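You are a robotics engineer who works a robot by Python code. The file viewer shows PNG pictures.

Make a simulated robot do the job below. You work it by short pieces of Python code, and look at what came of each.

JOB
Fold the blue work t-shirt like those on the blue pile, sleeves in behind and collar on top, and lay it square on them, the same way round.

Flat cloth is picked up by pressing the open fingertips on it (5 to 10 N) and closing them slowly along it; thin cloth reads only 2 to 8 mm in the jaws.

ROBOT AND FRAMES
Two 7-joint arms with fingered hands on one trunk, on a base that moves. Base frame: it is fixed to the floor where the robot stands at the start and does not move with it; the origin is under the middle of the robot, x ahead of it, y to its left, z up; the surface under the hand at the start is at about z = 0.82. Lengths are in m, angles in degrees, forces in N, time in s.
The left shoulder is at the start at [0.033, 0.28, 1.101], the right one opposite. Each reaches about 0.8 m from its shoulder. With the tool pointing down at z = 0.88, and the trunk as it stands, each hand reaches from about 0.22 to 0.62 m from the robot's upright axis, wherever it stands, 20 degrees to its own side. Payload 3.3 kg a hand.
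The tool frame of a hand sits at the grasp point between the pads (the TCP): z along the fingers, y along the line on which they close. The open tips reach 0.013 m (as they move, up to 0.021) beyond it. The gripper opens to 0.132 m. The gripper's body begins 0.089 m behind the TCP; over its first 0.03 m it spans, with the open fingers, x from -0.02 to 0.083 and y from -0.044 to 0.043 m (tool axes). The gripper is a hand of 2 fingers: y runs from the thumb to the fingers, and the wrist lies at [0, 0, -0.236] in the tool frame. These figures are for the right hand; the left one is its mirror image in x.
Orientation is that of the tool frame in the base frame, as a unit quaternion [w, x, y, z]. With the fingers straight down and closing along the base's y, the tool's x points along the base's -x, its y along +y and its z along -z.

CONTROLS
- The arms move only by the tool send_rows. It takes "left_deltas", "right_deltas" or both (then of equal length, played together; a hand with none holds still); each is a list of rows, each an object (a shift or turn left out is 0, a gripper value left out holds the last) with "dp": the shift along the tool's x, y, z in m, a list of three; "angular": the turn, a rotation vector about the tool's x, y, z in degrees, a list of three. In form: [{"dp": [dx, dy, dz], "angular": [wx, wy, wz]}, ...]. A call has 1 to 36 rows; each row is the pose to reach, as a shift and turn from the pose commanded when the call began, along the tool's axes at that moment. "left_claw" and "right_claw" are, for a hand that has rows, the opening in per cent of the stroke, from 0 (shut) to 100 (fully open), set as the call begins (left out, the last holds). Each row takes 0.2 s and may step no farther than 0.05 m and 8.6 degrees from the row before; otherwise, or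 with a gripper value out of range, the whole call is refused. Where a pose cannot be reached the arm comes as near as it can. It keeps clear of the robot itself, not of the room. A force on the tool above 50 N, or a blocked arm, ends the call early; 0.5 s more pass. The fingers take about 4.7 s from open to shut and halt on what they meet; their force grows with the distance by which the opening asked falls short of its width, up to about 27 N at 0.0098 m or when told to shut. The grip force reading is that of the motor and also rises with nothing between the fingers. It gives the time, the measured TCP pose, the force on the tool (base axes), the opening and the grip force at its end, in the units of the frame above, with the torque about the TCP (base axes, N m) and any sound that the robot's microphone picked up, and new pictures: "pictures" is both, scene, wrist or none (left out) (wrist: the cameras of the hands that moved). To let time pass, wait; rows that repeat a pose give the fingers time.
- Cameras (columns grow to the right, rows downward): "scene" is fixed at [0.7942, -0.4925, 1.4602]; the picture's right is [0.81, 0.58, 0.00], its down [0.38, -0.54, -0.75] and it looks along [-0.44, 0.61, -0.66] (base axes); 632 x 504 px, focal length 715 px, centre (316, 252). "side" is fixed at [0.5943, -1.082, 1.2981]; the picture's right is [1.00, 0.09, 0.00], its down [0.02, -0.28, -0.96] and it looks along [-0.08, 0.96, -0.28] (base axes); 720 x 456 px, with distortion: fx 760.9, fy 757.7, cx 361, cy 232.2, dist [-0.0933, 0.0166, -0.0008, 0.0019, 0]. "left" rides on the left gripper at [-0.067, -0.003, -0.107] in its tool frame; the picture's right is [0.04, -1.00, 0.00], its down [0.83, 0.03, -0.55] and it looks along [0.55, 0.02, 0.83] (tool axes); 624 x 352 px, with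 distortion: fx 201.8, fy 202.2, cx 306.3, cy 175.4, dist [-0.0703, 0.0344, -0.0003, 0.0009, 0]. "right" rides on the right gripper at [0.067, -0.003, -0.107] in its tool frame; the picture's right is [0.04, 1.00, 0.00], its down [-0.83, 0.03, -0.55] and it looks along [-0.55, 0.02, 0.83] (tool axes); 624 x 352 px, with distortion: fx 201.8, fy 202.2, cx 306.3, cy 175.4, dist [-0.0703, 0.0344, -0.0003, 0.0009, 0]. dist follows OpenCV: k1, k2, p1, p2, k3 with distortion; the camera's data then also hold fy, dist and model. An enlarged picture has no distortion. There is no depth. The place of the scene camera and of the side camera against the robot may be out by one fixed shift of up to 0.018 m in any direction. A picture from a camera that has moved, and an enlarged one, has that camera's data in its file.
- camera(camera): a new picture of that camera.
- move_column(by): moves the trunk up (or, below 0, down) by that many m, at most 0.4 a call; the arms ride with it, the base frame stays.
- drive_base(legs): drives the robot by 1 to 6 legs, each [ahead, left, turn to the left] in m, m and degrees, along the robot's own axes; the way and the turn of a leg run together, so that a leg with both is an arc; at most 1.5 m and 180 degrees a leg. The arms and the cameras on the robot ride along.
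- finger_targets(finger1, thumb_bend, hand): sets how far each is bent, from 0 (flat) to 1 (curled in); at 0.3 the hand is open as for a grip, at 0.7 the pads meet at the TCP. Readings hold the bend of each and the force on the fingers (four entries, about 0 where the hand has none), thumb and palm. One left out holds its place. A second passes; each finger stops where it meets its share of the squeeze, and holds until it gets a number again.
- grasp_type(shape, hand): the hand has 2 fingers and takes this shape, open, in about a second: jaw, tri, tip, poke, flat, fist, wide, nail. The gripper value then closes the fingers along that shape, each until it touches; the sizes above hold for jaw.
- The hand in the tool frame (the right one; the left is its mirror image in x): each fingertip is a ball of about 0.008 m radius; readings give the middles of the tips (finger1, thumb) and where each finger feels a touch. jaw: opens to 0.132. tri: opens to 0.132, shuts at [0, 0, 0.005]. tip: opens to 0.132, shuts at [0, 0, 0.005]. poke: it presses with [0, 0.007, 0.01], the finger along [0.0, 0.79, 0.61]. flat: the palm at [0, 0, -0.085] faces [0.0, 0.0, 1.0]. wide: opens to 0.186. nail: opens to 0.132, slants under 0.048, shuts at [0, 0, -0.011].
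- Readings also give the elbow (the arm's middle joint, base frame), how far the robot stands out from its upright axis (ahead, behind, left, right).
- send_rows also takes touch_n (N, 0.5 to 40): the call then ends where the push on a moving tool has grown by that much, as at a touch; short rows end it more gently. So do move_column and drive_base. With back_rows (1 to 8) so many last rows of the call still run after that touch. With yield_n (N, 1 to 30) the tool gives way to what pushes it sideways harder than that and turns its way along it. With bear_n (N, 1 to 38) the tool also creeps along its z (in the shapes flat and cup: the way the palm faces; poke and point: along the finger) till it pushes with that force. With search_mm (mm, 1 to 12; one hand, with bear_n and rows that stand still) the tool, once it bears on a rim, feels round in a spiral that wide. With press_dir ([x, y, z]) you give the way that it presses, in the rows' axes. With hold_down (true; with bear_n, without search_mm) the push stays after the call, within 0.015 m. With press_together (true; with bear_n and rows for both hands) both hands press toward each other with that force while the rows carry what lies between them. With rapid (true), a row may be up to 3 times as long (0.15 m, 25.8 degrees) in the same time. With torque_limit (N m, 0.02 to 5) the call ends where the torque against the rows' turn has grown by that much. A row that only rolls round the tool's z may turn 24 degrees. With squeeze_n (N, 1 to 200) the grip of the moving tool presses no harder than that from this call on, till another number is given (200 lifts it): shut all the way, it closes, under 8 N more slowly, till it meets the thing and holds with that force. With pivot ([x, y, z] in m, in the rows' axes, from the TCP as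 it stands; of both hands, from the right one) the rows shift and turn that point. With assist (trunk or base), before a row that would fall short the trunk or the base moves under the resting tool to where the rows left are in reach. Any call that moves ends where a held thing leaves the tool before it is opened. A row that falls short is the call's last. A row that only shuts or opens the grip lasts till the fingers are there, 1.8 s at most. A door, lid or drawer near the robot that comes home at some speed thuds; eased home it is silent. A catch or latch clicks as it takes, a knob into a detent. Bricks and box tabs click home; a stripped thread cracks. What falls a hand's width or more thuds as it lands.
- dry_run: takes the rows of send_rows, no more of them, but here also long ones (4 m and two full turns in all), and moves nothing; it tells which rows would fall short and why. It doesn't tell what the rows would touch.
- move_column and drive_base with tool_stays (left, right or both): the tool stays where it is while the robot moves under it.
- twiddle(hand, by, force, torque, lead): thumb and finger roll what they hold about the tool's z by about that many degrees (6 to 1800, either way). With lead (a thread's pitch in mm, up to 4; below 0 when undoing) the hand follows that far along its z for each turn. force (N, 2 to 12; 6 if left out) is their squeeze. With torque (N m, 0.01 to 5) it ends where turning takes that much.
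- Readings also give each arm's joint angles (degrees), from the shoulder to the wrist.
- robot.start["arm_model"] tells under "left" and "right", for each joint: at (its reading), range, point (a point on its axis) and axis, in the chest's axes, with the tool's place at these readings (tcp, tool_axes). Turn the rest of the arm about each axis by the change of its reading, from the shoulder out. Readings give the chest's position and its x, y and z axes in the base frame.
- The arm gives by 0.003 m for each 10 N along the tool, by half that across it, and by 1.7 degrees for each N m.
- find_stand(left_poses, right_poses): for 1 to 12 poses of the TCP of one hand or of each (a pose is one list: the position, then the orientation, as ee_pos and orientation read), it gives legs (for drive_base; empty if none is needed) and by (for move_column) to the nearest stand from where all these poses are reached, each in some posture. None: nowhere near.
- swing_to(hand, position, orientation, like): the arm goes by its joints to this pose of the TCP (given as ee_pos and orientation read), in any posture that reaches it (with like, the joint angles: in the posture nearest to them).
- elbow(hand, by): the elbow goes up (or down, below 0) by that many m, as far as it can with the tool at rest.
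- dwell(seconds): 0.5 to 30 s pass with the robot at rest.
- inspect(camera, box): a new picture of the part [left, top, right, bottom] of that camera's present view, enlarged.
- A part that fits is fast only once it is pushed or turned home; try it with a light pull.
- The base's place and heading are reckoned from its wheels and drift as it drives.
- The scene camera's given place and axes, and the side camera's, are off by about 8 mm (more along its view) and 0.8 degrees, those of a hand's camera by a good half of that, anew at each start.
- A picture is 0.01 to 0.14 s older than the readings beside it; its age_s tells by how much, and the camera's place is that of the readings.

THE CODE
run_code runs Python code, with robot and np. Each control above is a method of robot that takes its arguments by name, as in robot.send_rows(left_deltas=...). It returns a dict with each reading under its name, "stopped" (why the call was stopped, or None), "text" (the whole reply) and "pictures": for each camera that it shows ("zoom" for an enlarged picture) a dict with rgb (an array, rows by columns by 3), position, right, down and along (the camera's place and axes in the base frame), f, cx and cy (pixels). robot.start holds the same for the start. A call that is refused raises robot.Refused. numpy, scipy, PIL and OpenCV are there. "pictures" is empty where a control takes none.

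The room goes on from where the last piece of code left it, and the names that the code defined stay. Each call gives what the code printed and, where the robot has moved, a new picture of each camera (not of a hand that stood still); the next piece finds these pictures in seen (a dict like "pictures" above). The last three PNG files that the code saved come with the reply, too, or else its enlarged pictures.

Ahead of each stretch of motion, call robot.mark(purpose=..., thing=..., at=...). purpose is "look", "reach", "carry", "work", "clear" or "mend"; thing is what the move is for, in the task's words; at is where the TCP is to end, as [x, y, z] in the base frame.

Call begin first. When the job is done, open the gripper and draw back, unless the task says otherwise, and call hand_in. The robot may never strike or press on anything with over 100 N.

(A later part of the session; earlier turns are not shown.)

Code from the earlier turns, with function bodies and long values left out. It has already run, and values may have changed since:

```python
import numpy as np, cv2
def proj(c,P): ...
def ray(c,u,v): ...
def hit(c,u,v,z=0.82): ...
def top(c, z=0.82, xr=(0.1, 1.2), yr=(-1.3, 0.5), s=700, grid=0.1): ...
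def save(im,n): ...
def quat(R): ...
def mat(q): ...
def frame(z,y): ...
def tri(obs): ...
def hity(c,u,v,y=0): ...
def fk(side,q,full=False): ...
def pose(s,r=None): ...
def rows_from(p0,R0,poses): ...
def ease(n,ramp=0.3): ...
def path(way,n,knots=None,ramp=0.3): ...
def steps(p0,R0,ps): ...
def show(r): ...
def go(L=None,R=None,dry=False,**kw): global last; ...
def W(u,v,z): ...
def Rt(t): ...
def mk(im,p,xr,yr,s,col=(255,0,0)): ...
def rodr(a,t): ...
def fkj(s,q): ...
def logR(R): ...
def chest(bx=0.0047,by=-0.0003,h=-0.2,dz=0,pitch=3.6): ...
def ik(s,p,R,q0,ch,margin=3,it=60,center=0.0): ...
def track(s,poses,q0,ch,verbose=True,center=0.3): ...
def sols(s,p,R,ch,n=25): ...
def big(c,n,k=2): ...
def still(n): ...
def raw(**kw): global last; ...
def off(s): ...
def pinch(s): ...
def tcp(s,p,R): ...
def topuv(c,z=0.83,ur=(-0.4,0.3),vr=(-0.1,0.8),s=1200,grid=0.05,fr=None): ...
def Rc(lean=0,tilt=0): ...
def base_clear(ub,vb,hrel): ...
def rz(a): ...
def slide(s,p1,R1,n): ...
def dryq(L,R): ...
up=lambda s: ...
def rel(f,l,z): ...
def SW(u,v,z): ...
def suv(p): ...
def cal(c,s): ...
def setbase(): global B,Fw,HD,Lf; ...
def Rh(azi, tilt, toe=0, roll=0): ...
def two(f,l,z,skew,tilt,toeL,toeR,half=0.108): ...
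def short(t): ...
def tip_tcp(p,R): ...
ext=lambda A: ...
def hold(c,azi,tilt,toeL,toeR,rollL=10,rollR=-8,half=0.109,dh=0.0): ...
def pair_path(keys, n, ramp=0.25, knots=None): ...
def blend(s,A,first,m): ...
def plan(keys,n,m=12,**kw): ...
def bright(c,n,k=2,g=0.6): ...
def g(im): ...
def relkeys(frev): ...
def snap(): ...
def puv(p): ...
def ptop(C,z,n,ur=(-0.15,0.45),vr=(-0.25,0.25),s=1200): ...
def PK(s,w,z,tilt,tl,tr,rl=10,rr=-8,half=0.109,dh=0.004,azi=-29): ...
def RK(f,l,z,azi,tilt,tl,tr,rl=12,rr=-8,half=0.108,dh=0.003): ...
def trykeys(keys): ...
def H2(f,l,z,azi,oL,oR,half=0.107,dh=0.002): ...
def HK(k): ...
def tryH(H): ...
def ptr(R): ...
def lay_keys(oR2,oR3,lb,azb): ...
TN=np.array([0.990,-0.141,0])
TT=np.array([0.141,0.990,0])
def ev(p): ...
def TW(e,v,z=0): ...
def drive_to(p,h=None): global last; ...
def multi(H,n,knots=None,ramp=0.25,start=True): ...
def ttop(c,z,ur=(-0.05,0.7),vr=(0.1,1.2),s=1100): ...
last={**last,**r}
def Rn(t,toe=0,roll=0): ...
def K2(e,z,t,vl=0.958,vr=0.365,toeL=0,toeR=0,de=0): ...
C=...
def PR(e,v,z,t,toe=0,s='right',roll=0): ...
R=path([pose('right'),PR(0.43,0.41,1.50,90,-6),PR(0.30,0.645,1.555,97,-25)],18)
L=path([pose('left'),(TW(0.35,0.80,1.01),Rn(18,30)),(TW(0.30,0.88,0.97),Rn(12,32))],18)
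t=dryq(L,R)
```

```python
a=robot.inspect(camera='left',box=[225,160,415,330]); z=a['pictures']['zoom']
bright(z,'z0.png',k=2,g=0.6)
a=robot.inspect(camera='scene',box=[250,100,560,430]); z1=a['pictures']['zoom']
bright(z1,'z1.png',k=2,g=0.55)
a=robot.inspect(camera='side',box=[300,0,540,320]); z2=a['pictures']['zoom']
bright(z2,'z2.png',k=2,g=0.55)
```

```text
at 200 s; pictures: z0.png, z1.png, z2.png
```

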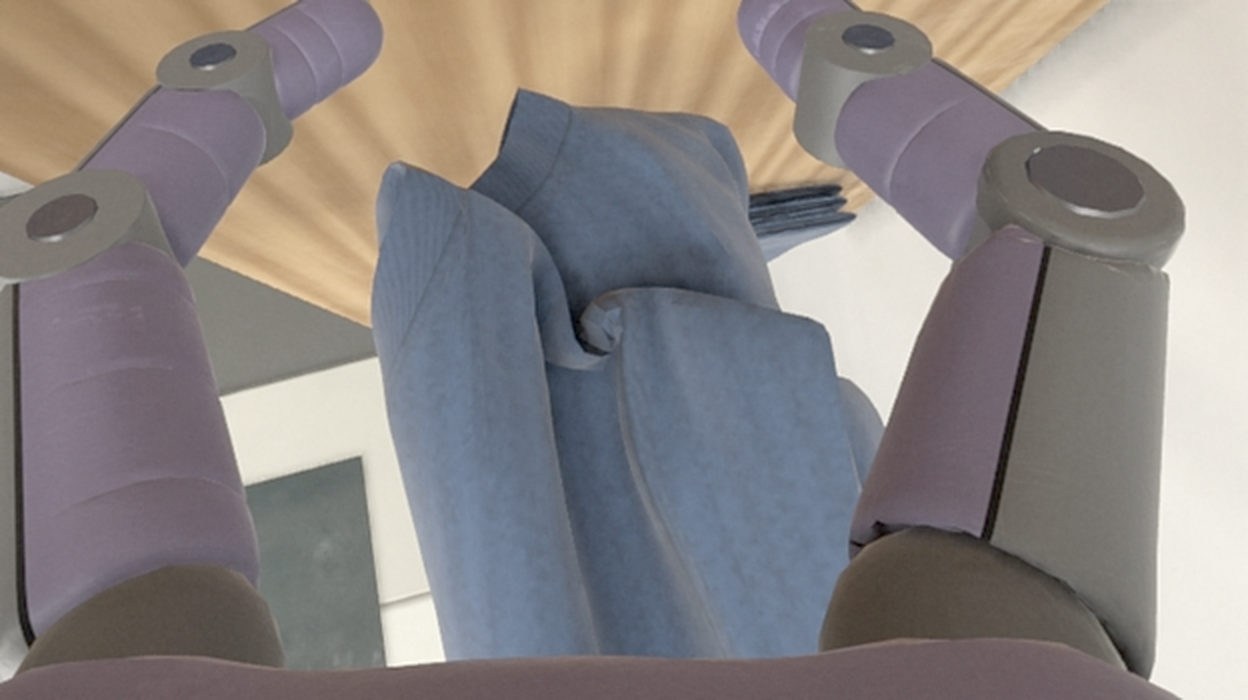

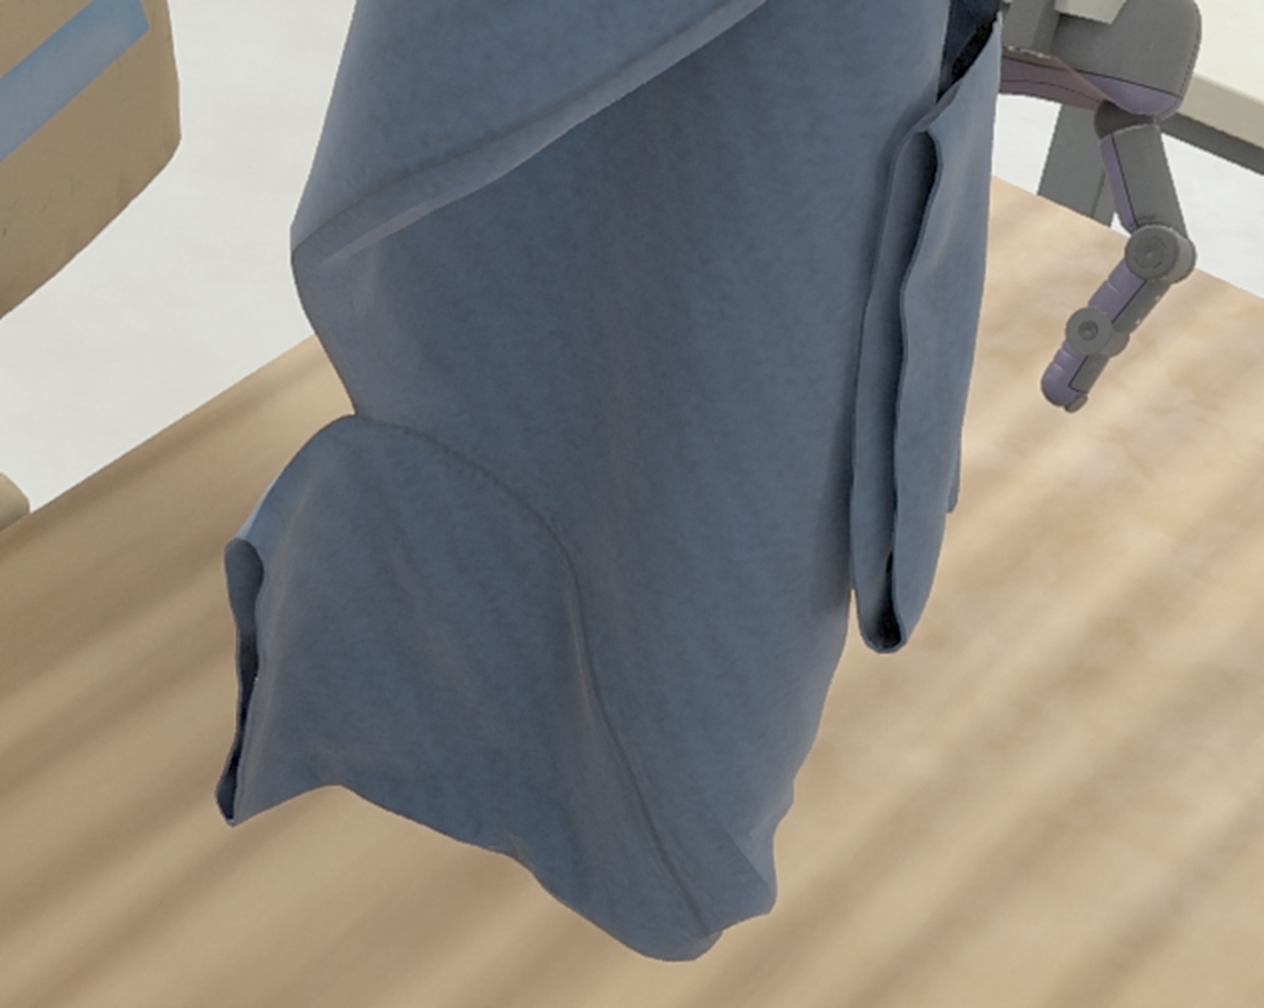

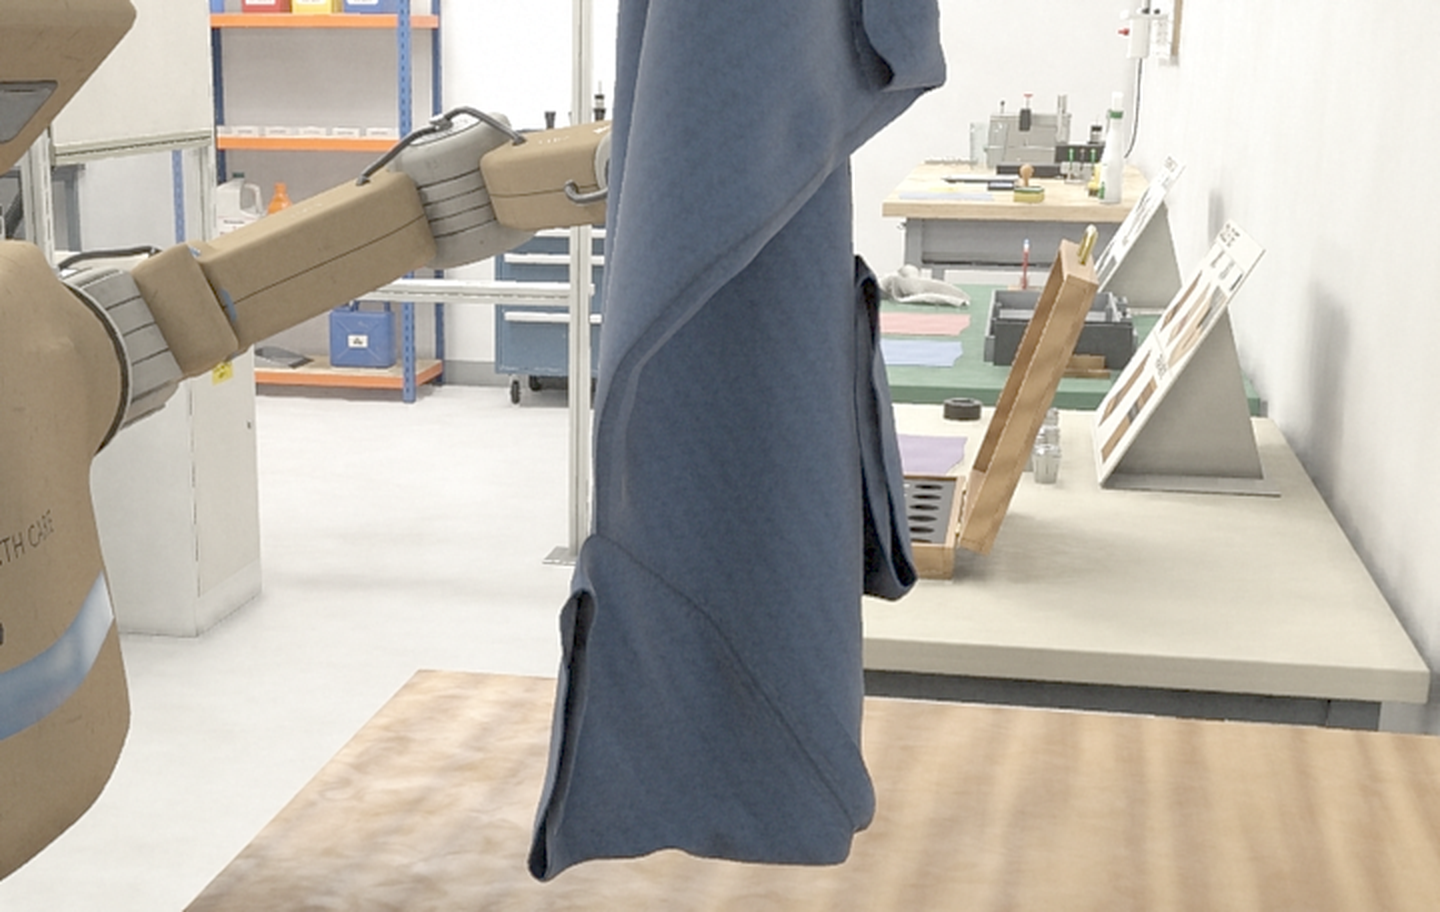

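```python
zl=cal(z,'left')
def T(obs):
    P,res=tri(obs); return np.round(ev(P),3),np.round(res,3)
print('box corner',T([(zl,825/2,322/2),(z1,955/2,510/2)]))
print('opening bottom',T([(z1,885/2,650/2),(z2,905/2,598/2)]))
print('opening top',T([(z1,925/2,128/2),(z2,865/2,275/2)]))
print('other sleeve tip',T([(z1,232/2,824/2),(z2,540/2,880/2)]))
print('other shoulder',T([(z1,712/2,935/2),(z2,850/2,815/2)]))
print('other shoulder b',T([(zl,728/2,128/2),(z1,792/2,800/2)]))
def ray(c,u,v):
    P=hit(c,u,v,z=0.5); o=np.array(c['position']); d=P-o; return o,d/np.linalg.norm(d)
def atv(c,u,v,vv):
    o,d=ray(c,u,v); a=ev(o); b_=ev(o+d); k=(vv-a[1])/(b_[1]-a[1]); return np.round(a+k*(b_-a),3)
for n,uv in [('collar tip',(395,165)),('lobe right',(545,300)),('valley',(585,360)),('sleeve in',(620,292)),('box',(825,322))]:
    print(n,[atv(zl,uv[0]/2,uv[1]/2,vv) for vv in (0.68,0.71,0.74)])
print(ev(np.array(zl['position'])))
```

```text
box corner (array([0.355, 0.752, 1.016]), array([0.009, 0.009]))
opening bottom (array([0.376, 0.663, 1.041]), array([0.002, 0.002]))
opening top (array([0.352, 0.671, 1.19 ]), array([0., 0.]))
other sleeve tip (array([0.22 , 0.568, 0.92 ]), array([0.002, 0.002]))
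other shoulder (array([0.359, 0.624, 0.942]), array([0., 0.]))
other shoulder b (array([0.357, 0.69 , 0.935]), array([0.013, 0.013]))
Traceback (most recent call last):
  File "code87", line 11, in ray
    P=hit(c,u,v,z=0.5); o=np.array(c['position']); d=P-o; return o,d/np.linalg.norm(d)
  File "code2", line 22, in hit
    d=ray(c,u,v); return c['position']+d*(z-c['position'][2])/d[2]
  File "code87", line 11, in ray
    P=hit(c,u,v,z=0.5); o=np.array(c['position']); d=P-o; return o,d/np.linalg.norm(d)
  File "code2", line 22, in hit
    d=ray(c,u,v); return c['position']+d*(z-c['position'][2])/d[2]
RecursionError: maximum recursion depth exceeded
at 200 s; pictures: none, as the robot has not moved
```

```python
import cv2
def ray(c,u,v):
    f=c['f']; fy=c.get('fy',f) or f
    if c.get('dist') is not None and np.any(np.array(c['dist'])!=0):
        K=np.array([[f,0,c['cx']],[0,fy,c['cy']],[0,0,1.]])
        x,y=cv2.undistortPointsIter(np.array([[[u,v]]],float),K,np.array(c['dist'],float),None,None,(cv2.TERM_CRITERIA_COUNT|cv2.TERM_CRITERIA_EPS,50,1e-9)).ravel()
    else: x,y=(u-c['cx'])/f,(v-c['cy'])/fy
    d=x*np.array(c['right'])+y*np.array(c['down'])+np.array(c['along'])
    return d/np.linalg.norm(d)
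print('box corner',T([(zl,825/2,322/2),(z1,955/2,510/2)]))
print(ev(hit(C['left'],321,139,z=0.825)))
def atv(c,u,v,vv):
    o=np.array(c['position']); d=ray(c,u,v); a=ev(o); b_=ev(o+d); k=(vv-a[1])/(b_[1]-a[1]); return np.round(a+k*(b_-a),3)
for n,uv in [('collar tip',(395,165)),('lobe right',(545,300)),('valley',(585,360)),('sleeve in',(620,292)),('box',(825,322))]:
    print(n,[atv(zl,uv[0]/2,uv[1]/2,vv) for vv in (0.70,0.73,0.76)])
print(ev(np.array(zl['position'])))
```

```text
box corner (array([0.355, 0.752, 1.016]), array([0.009, 0.009]))
[0.5334 0.4284 0.825 ]
collar tip [array([0.239, 0.7  , 0.918]), array([0.245, 0.73 , 0.929]), array([0.25, 0.76, 0.94])]
lobe right [array([0.285, 0.7  , 0.981]), array([0.286, 0.73 , 0.986]), array([0.287, 0.76 , 0.99 ])]
valley [array([0.294, 0.7  , 1.004]), array([0.294, 0.73 , 1.007]), array([0.294, 0.76 , 1.009])]
sleeve in [array([0.312, 0.7  , 0.985]), array([0.31 , 0.73 , 0.989]), array([0.308, 0.76 , 0.993])]
box [array([0.379, 0.7  , 1.012]), array([0.37 , 0.73 , 1.013]), array([0.362, 0.76 , 1.015])]
[0.2937 0.998  1.027 ]
at 200 s; pictures: none, as the robot has not moved
```

```python
RL=Rn(0,80); print(RL[:,2]@TN,RL[:,2]@TT,RL[2,2], RL[:,1]@TN)
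p_pre=TW(0.335,0.825,1.06)
L=path([pose('left'),(TW(0.32,0.86,1.03),Rn(5,60)),(p_pre,RL)],10)
t=dryq(L,None); print(t)
L2=L+path([(p_pre,RL),(TW(0.335,0.72,1.042),RL)],5); print(dryq(L2,None))
if 'every' in t:
    robot.mark(purpose='mend',thing='blue work t-shirt',at=[float(x) for x in p_pre])
    r=go(L,None,left_claw=48)
    C=snap(); bright(C['left'],'l.png',k=2,g=0.6)
```

```text
9.957993876088667e-05 -0.9847983922594983 -0.17364817766693041 -0.9999904948425913
every row is in reach
every row is in reach
t 202.1 stopped None
left [0.6578, 0.0799, 1.0602] z [-0.14 -0.97 -0.17] F [0.4, 0.0, -0.4] w 0.0628 g 0.0 tips [[-0.0001, 0.0395, 0.0053], [-0.0001, -0.0395, 0.005]] q [96.2, 41.8, -81.9, 60.2, -45.9, 67.6, -35.4]
right [0.5932, -0.092, 1.5676] z [0.95 0.29 0.11] F [1.8, -0.6, -4.1] w 0.0103 g 26.8 tips [[0.0004, 0.022, 0.0032], [-0.0001, 0.0041, 0.0026]] q [165.7, -1.6, -98.3, 40.5, -50.2, 7.8, -48.8]
base [0.1239, -0.0176, -7.5] chest [0.1404, -0.0191, 1.1001] [0.9895, -0.1296, -0.064]
at 202 s; pictures: scene, left, side, l.png
```

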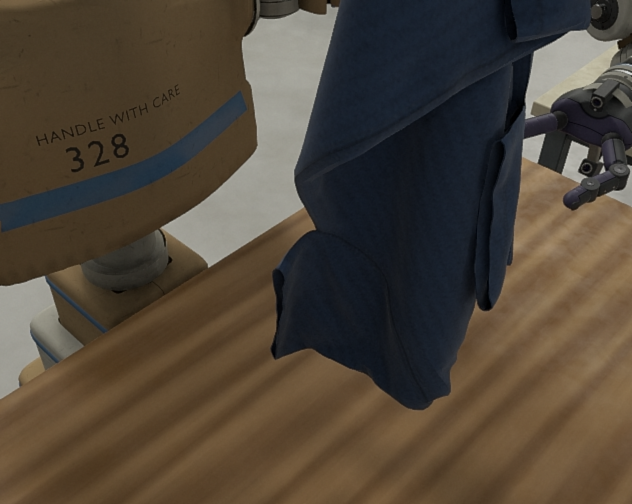

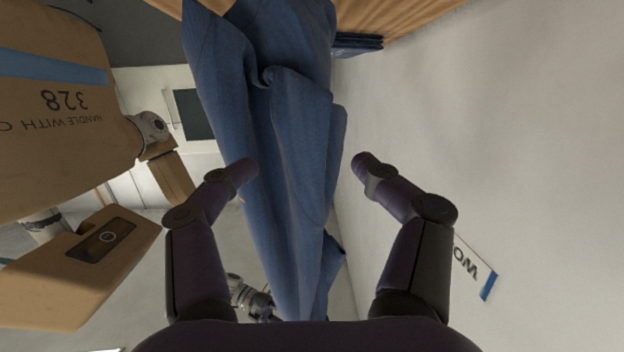

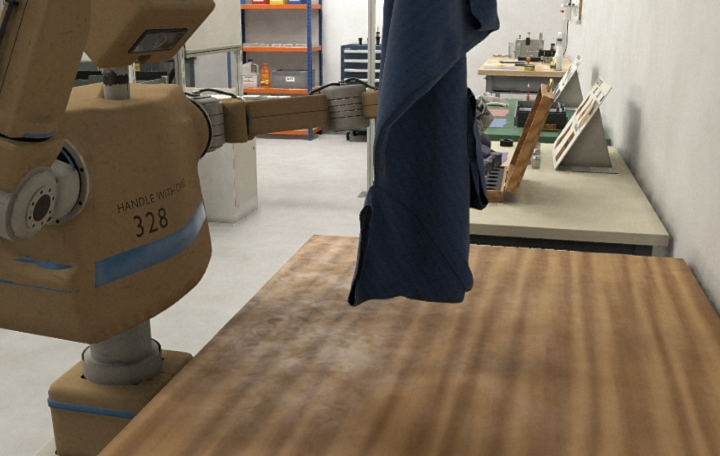

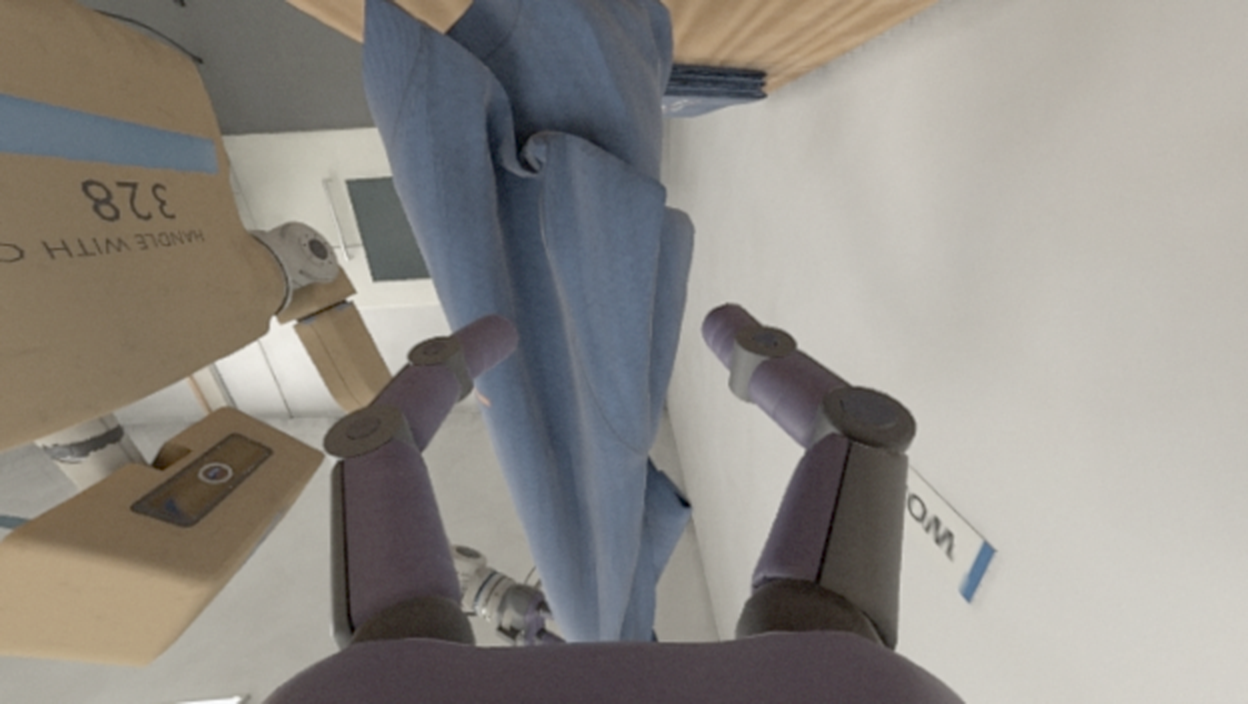

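```python
a=robot.inspect(camera='left',box=[170,0,370,113]); z3=cal(a['pictures']['zoom'],'left')
bright(z3,'z0.png',k=2,g=0.6)
c=C['left']
print('curl',T([(zl,598/2,330/2),(c,535/2,155/2)]))
print('box',T([(zl,825/2,322/2),(c,663/2,187/2)]))
print('sleeve in',T([(zl,622/2,291/2),(c,545/2,132/2)]))
print('rib seam',T([(zl,470/2,190/2),(c,447/2,37/2)]))
print('valley bottom',T([(zl,590/2,368/2),(c,525/2,176/2)]))
```

```text
curl (array([0.3  , 0.728, 0.999]), array([0., 0.]))
box (array([0.359, 0.77 , 1.016]), array([0., 0.]))
sleeve in (array([0.309, 0.748, 0.991]), array([0., 0.]))
rib seam (array([0.27 , 0.742, 0.95 ]), array([0.002, 0.002]))
valley bottom (array([0.295, 0.731, 1.009]), array([0., 0.]))
at 202 s; pictures: z0.png
```

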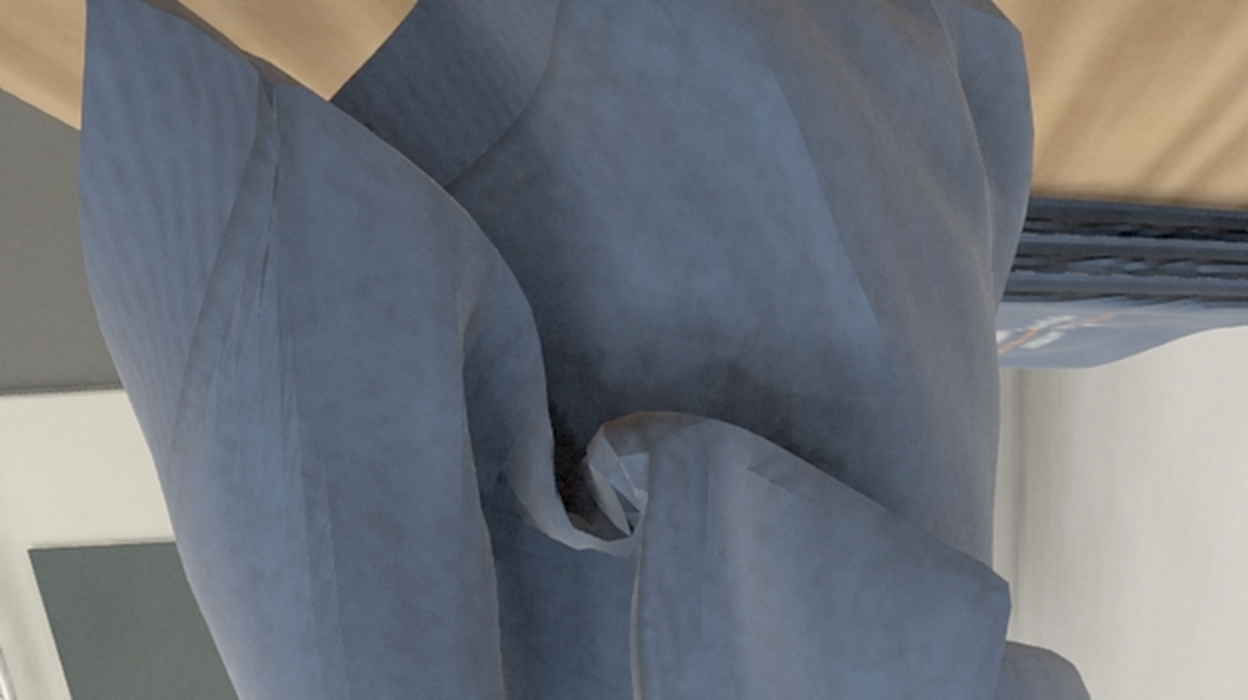

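```python
RL=Rn(0,82)
p1=TW(0.3365,0.732,1.056)
L=path([pose('left'),(p1,RL)],6)
robot.mark(purpose='mend',thing='blue work t-shirt',at=[float(x) for x in p1])
r=go(L,None)
C=snap(); bright(C['left'],'l.png',k=2,g=0.6)
```

```text
t 203.6 stopped None
left [0.6466, -0.0129, 1.0564] z [-0.14 -0.98 -0.13] F [0.1, 0.0, -0.4] w 0.0628 g 0.0 tips [[-0.0001, 0.0395, 0.0053], [-0.0001, -0.0395, 0.005]] q [87.5, 34.4, -69.9, 67.7, -41.7, 52.2, -29.1]
right [0.5933, -0.092, 1.5675] z [0.95 0.29 0.11] F [1.8, -0.9, -4.2] w 0.0103 g 26.7 tips [[0.0004, 0.022, 0.0032], [-0.0001, 0.0041, 0.0026]] q [165.7, -1.7, -98.3, 40.4, -50.1, 7.8, -48.8]
base [0.1239, -0.0176, -7.5] chest [0.1404, -0.0195, 1.1001] [0.9895, -0.1296, -0.0641]
at 204 s; pictures: scene, left, side, l.png
```

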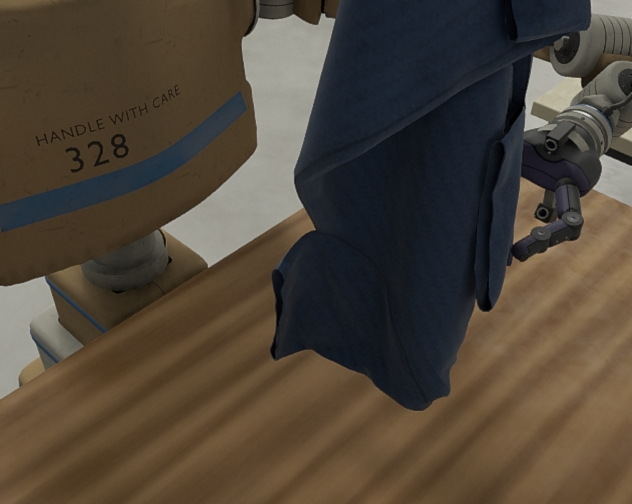

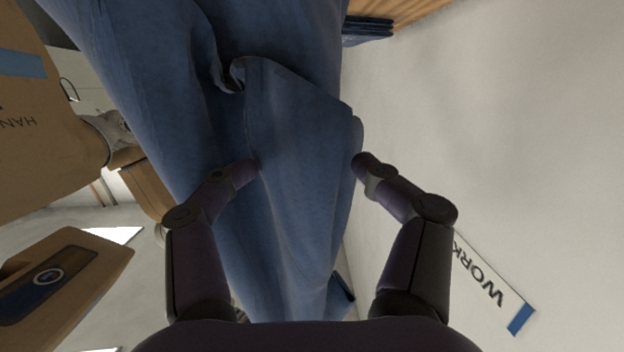

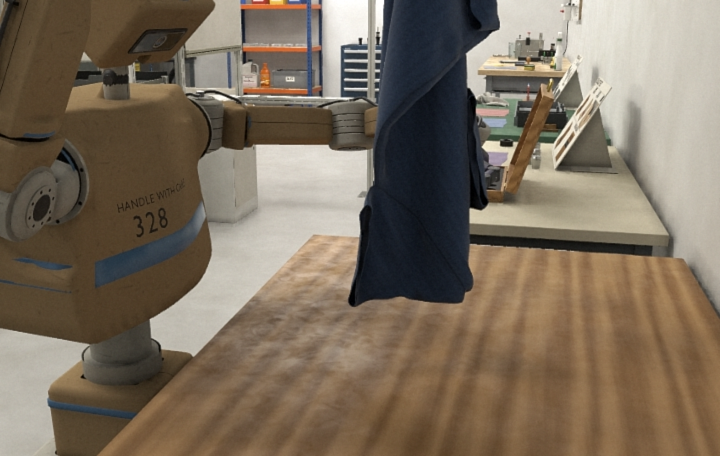

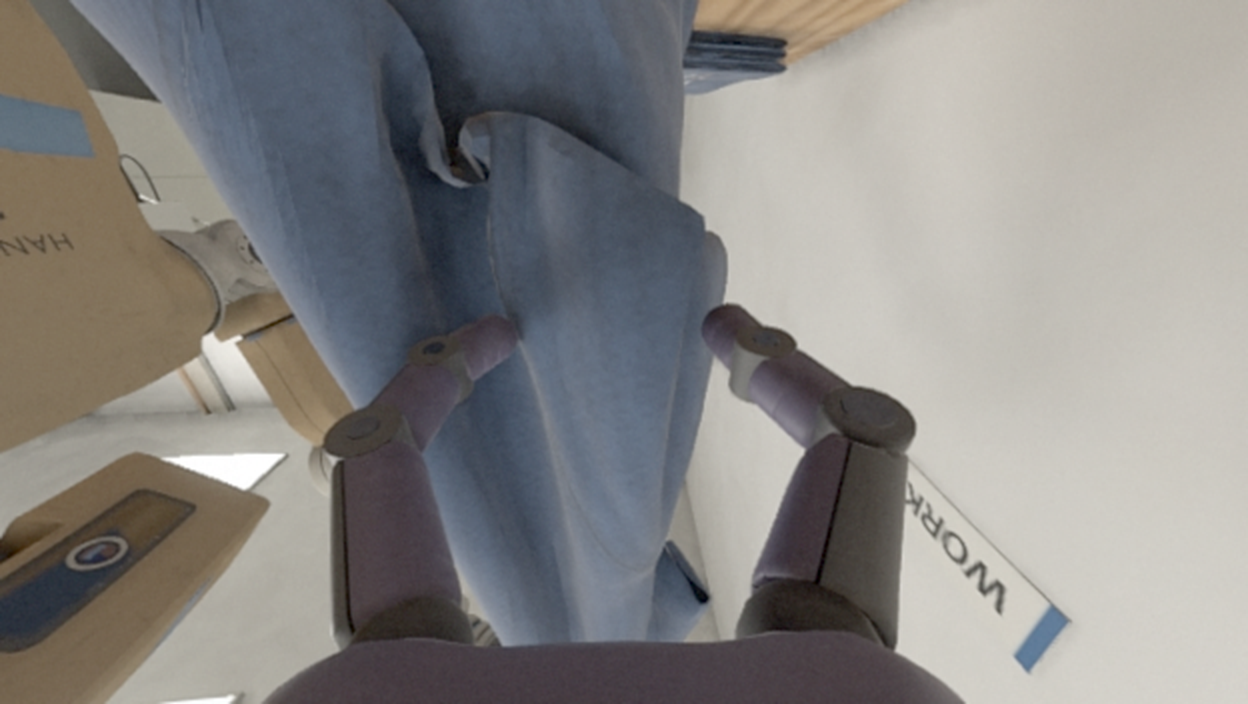

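```python
p2=TW(0.338,0.725,1.055)
L=path([pose('left'),(p2,RL)],3)+[(p2,RL)]*9
r=go(L,None,left_claw=0)
C=snap(); bright(C['left'],'l.png',k=2,g=0.6)
print(ev(pinch('left')),ev(pinch('right')),np.linalg.norm(pinch('left')-pinch('right')))
```

```text
t 206.5 stopped None
left [0.6467, -0.0197, 1.0548] z [-0.14 -0.98 -0.14] F [0.1, 0.2, -0.3] w 0.0 g 27.3 tips [[-0.0004, 0.0094, 0.0071], [0.0003, -0.0078, 0.0055]] q [87.5, 33.5, -70.1, 67.5, -41.4, 51.4, -29.2]
right [0.5933, -0.092, 1.5674] z [0.95 0.29 0.11] F [1.9, -0.8, -4.2] w 0.0103 g 27.2 tips [[0.0004, 0.022, 0.0032], [-0.0001, 0.0041, 0.0026]] q [165.7, -1.7, -98.3, 40.4, -50.1, 7.8, -48.8]
base [0.1239, -0.0176, -7.5] chest [0.1404, -0.0195, 1.1001] [0.9895, -0.1296, -0.064]
[0.337  0.7189 1.0539] [0.2994 0.6471 1.5548] 0.5074098413296407
at 207 s; pictures: scene, left, side, l.png
```

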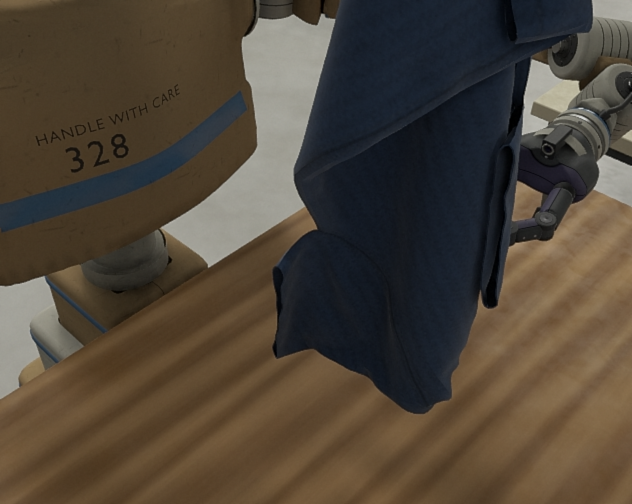

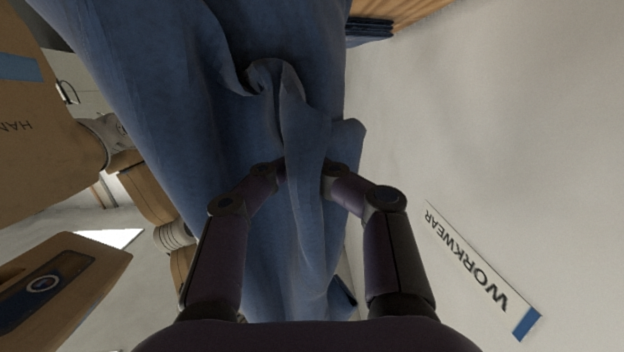

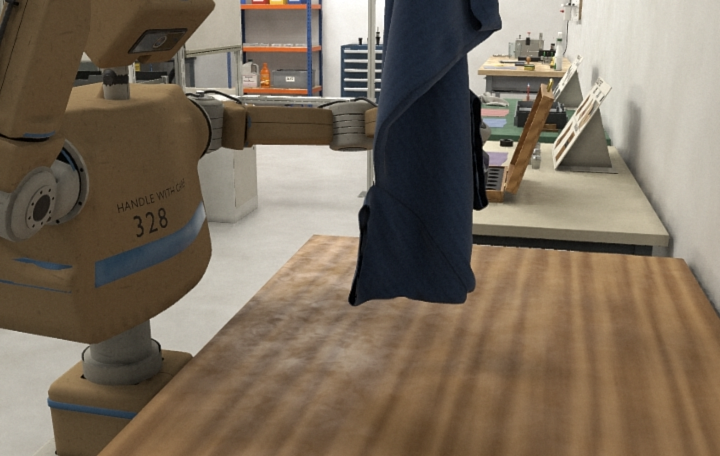

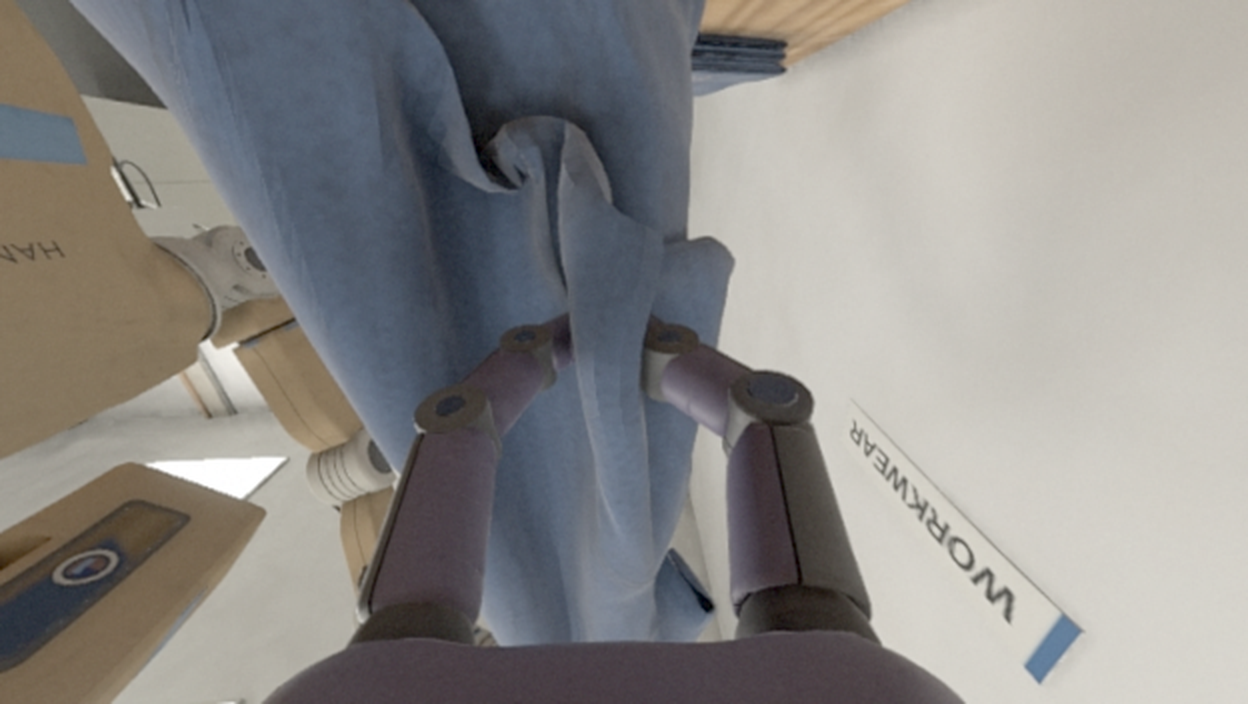

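```python
print({k:v for k,v in last.items() if k.startswith('left_') and k not in('left_joint angles',)})
a=robot.inspect(camera='left',box=[230,90,390,230]); bright(a['pictures']['zoom'],'z0.png',k=2,g=0.5)
a=robot.inspect(camera='scene',box=[450,150,590,330]); bright(a['pictures']['zoom'],'z1.png',k=1,g=0.5)
```

```text
{'left_ee_pos': [0.6467, -0.0197, 1.0548], 'left_orientation': [-0.495, -0.493, 0.57, -0.431], 'left_force': [0.1, 0.2, -0.3], 'left_wrist_torque': [-0.1, 0.05, -0.07], 'left_width': 0.0, 'left_grasp_force': 27.3, 'left_shape': 'jaw', 'left_bend': [0.69, 0.7], 'left_finger forces': [0.1, 0.1, 0.0, 0.0, 0.1, 0.0], 'left_fingertips': [[-0.0004, 0.0094, 0.0071], [0.0003, -0.0078, 0.0055]], 'left_elbow': [0.465, 0.359, 1.083], 'left_mean force': [0.06, 0.1, -0.29], 'left_touch': [None, [0.0011, -0.033, 0.0138]]}
at 207 s; pictures: z0.png, z1.png
```

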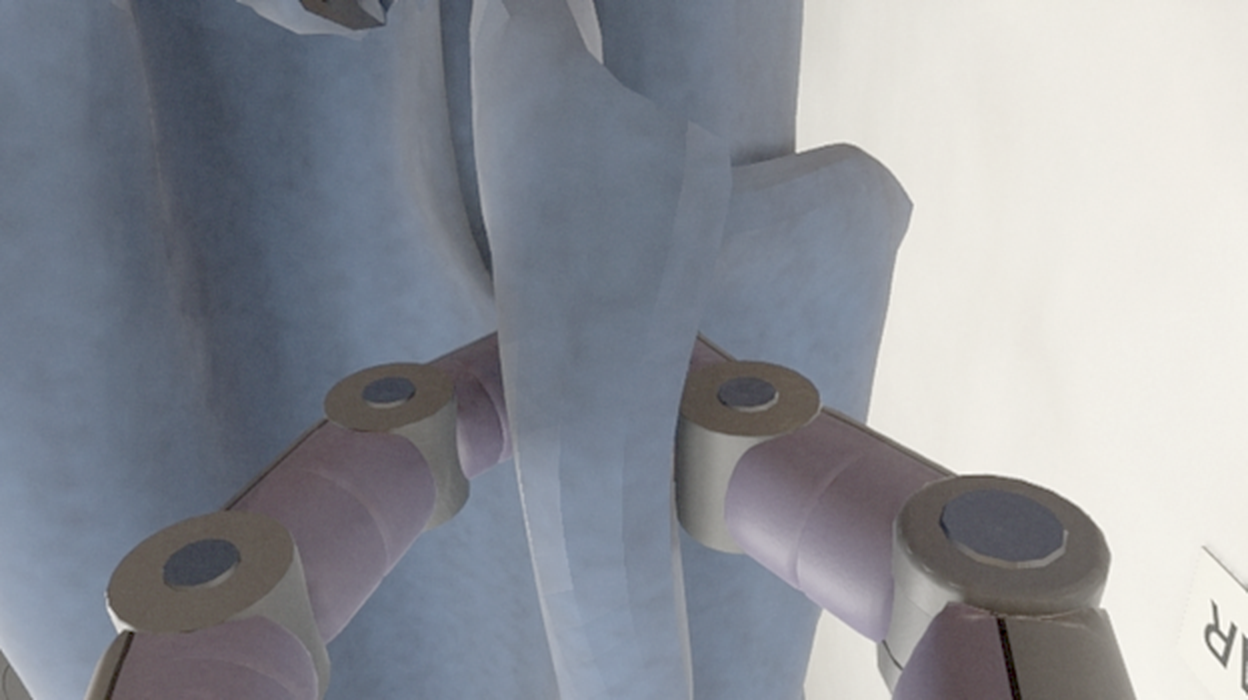

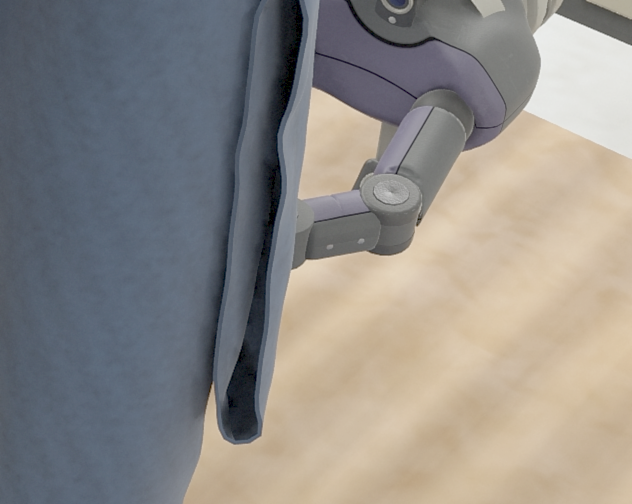

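```python
def PL(e,v,z,t,toe=0,roll=0): return PR(e,v,z,t,toe,'left',roll)
H=[(PL(0.28,0.83,1.12,4,60),PR(0.26,0.56,1.515,88,-18)),(PL(0.21,0.93,1.175,10,35),PR(0.21,0.50,1.435,72,-10))]
L,R=multi(H,15)
def sep(L,R):
    return np.round([np.linalg.norm((a[0]+a[1]@off('left'))-(b_[0]+b_[1]@off('right'))) for a,b_ in zip(L,R)],3)
print(off('left'),off('right'))
print(sep(L,R))
t=dryq(L,R); print(t)
```

```text
[-5.0e-05  8.0e-04  6.3e-03] [0.00015 0.01305 0.0029 ]
[0.506 0.501 0.496 0.489 0.484 0.48  0.479 0.479 0.481 0.484 0.488 0.493
 0.498 0.501 0.502]
right hand would fall short: row 11, 12, 13, 14, 15 (row 11: joint 1, 5 at its end (1 is at the shoulder); short by 0.01 m and 2.0 degrees; the last pose is in reach with
at 207 s; pictures: scene, side
```

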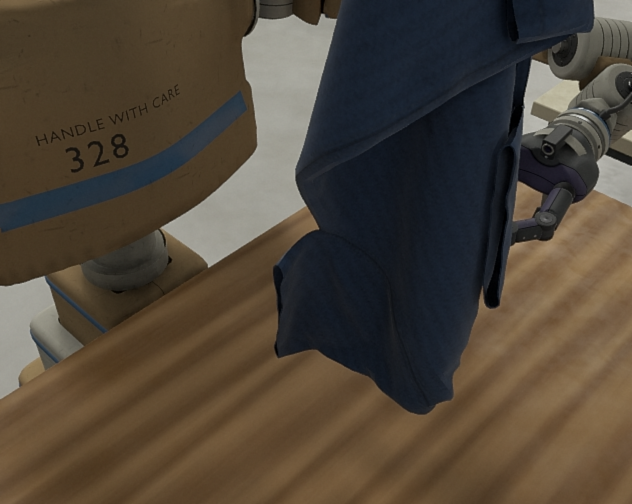

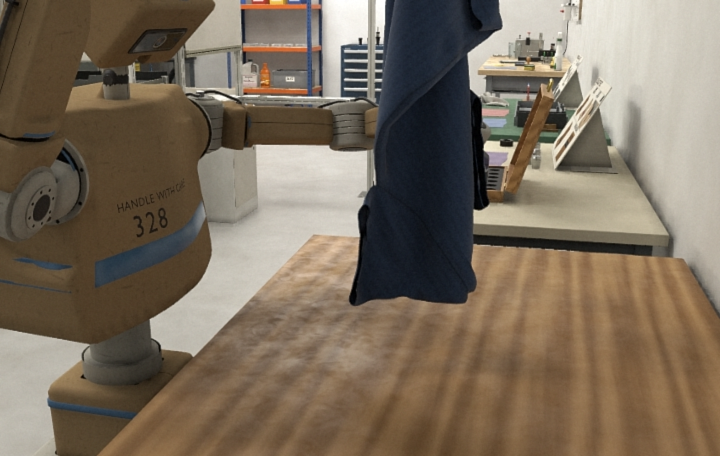

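```python
for (e,t_,toe) in [(0.25,80,-18),(0.25,85,-10),(0.27,78,-12)]:
    H=[(PL(0.28,0.835,1.115,4,60),PR(0.28,0.555,1.515,90,-20)),(PL(0.21,0.93,1.175,10,35),PR(e,0.50,1.43,t_,toe))]
    L,R=multi(H,15)
    t=dryq(L,R); print(e,t_,toe,t,sep(L,R).max())
    if 'every' in t: break
if 'every' in t:
    robot.mark(purpose='mend',thing='blue work t-shirt',at=[float(x) for x in L[-1][0]])
    r=go(L,R)
```

```text
0.25 80 -18 every row is in reach 0.506
t 211.3 stopped None
left [0.5488, 0.2035, 1.1819] z [ 0.05 -0.59 -0.81] F [0.2, -0.5, -0.5] w 0.0 g 27.3 tips [[-0.0004, 0.0094, 0.0071], [0.0003, -0.0078, 0.0055]] q [164.1, 35.6, -136.9, 74.9, -73.2, 75.9, -49.8]
right [0.527, -0.2306, 1.4437] z [ 0.97  0.18 -0.16] F [1.8, 0.2, -3.4] w 0.0103 g 27.1 tips [[0.0004, 0.022, 0.0032], [-0.0001, 0.0041, 0.0026]] q [167.0, 28.5, -86.2, 83.7, -75.7, 4.2, -34.8]
base [0.1239, -0.0176, -7.5] chest [0.1392, -0.0198, 1.0989] [0.9895, -0.1296, -0.0635]
at 211 s; pictures: scene, right, left, side
```

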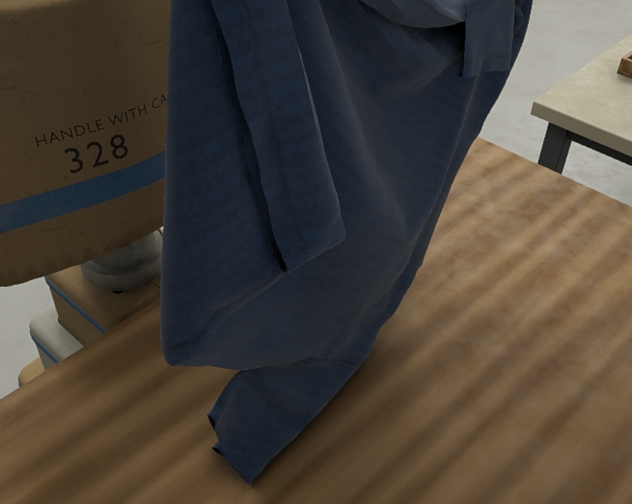

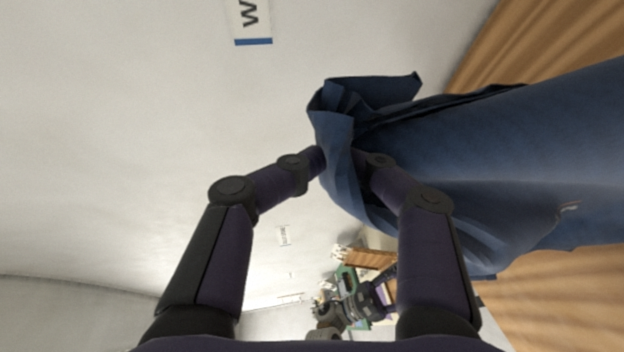

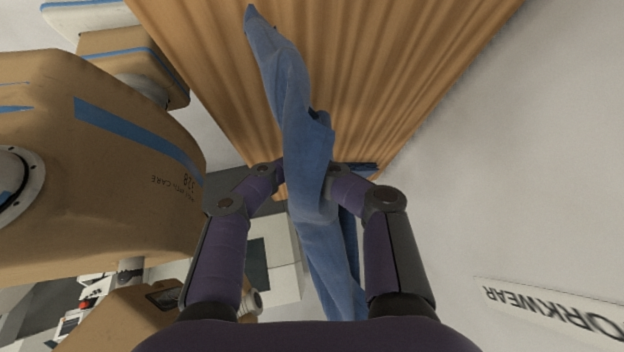

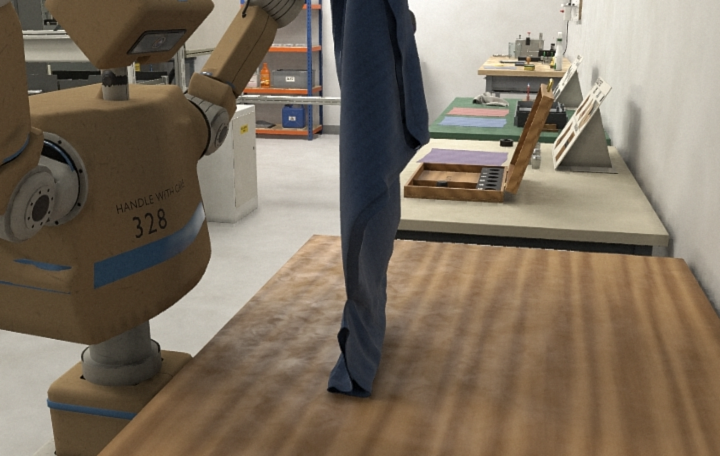

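```python
H=[(PL(0.245,0.93,1.08,10,30),PR(0.29,0.49,1.32,66,-12)),(PL(0.33,0.925,0.965,14,24),PR(0.37,0.475,1.18,52,-5)),(PL(0.445,0.915,0.853,20,16),PR(0.46,0.455,1.03,40,0))]
L,R=multi(H,19)
t=dryq(L,R); print(t,sep(L,R))
if 'every' in t:
    robot.mark(purpose='mend',thing='blue work t-shirt',at=[float(x) for x in L[-1][0]])
    r=go(L,R)
```

```text
every row is in reach [0.5   0.5   0.501 0.502 0.503 0.503 0.504 0.503 0.502 0.502 0.5   0.499
 0.498 0.497 0.496 0.495 0.494 0.493 0.493]
t 216.3 stopped None
left [0.7801, 0.1564, 0.8592] z [ 0.29 -0.32 -0.9 ] F [0.0, -0.3, -0.1] w 0.0 g 27.0 tips [[-0.0004, 0.0094, 0.0071], [0.0003, -0.0078, 0.0055]] q [109.7, 20.8, -128.4, 51.5, -42.8, 32.5, -46.7]
right [0.7379, -0.3071, 1.0414] z [ 0.64 -0.09 -0.77] F [1.1, 0.4, -0.8] w 0.0099 g 27.0 tips [[-0.0005, 0.0212, 0.0032], [-0.0002, 0.0048, 0.0008]] q [127.8, 12.3, -115.9, 62.8, -63.6, 6.4, -36.5]
base [0.1239, -0.0176, -7.5] chest [0.1417, -0.0203, 1.0996] [0.9894, -0.1296, -0.0655]
at 216 s; pictures: scene, right, left, side
```

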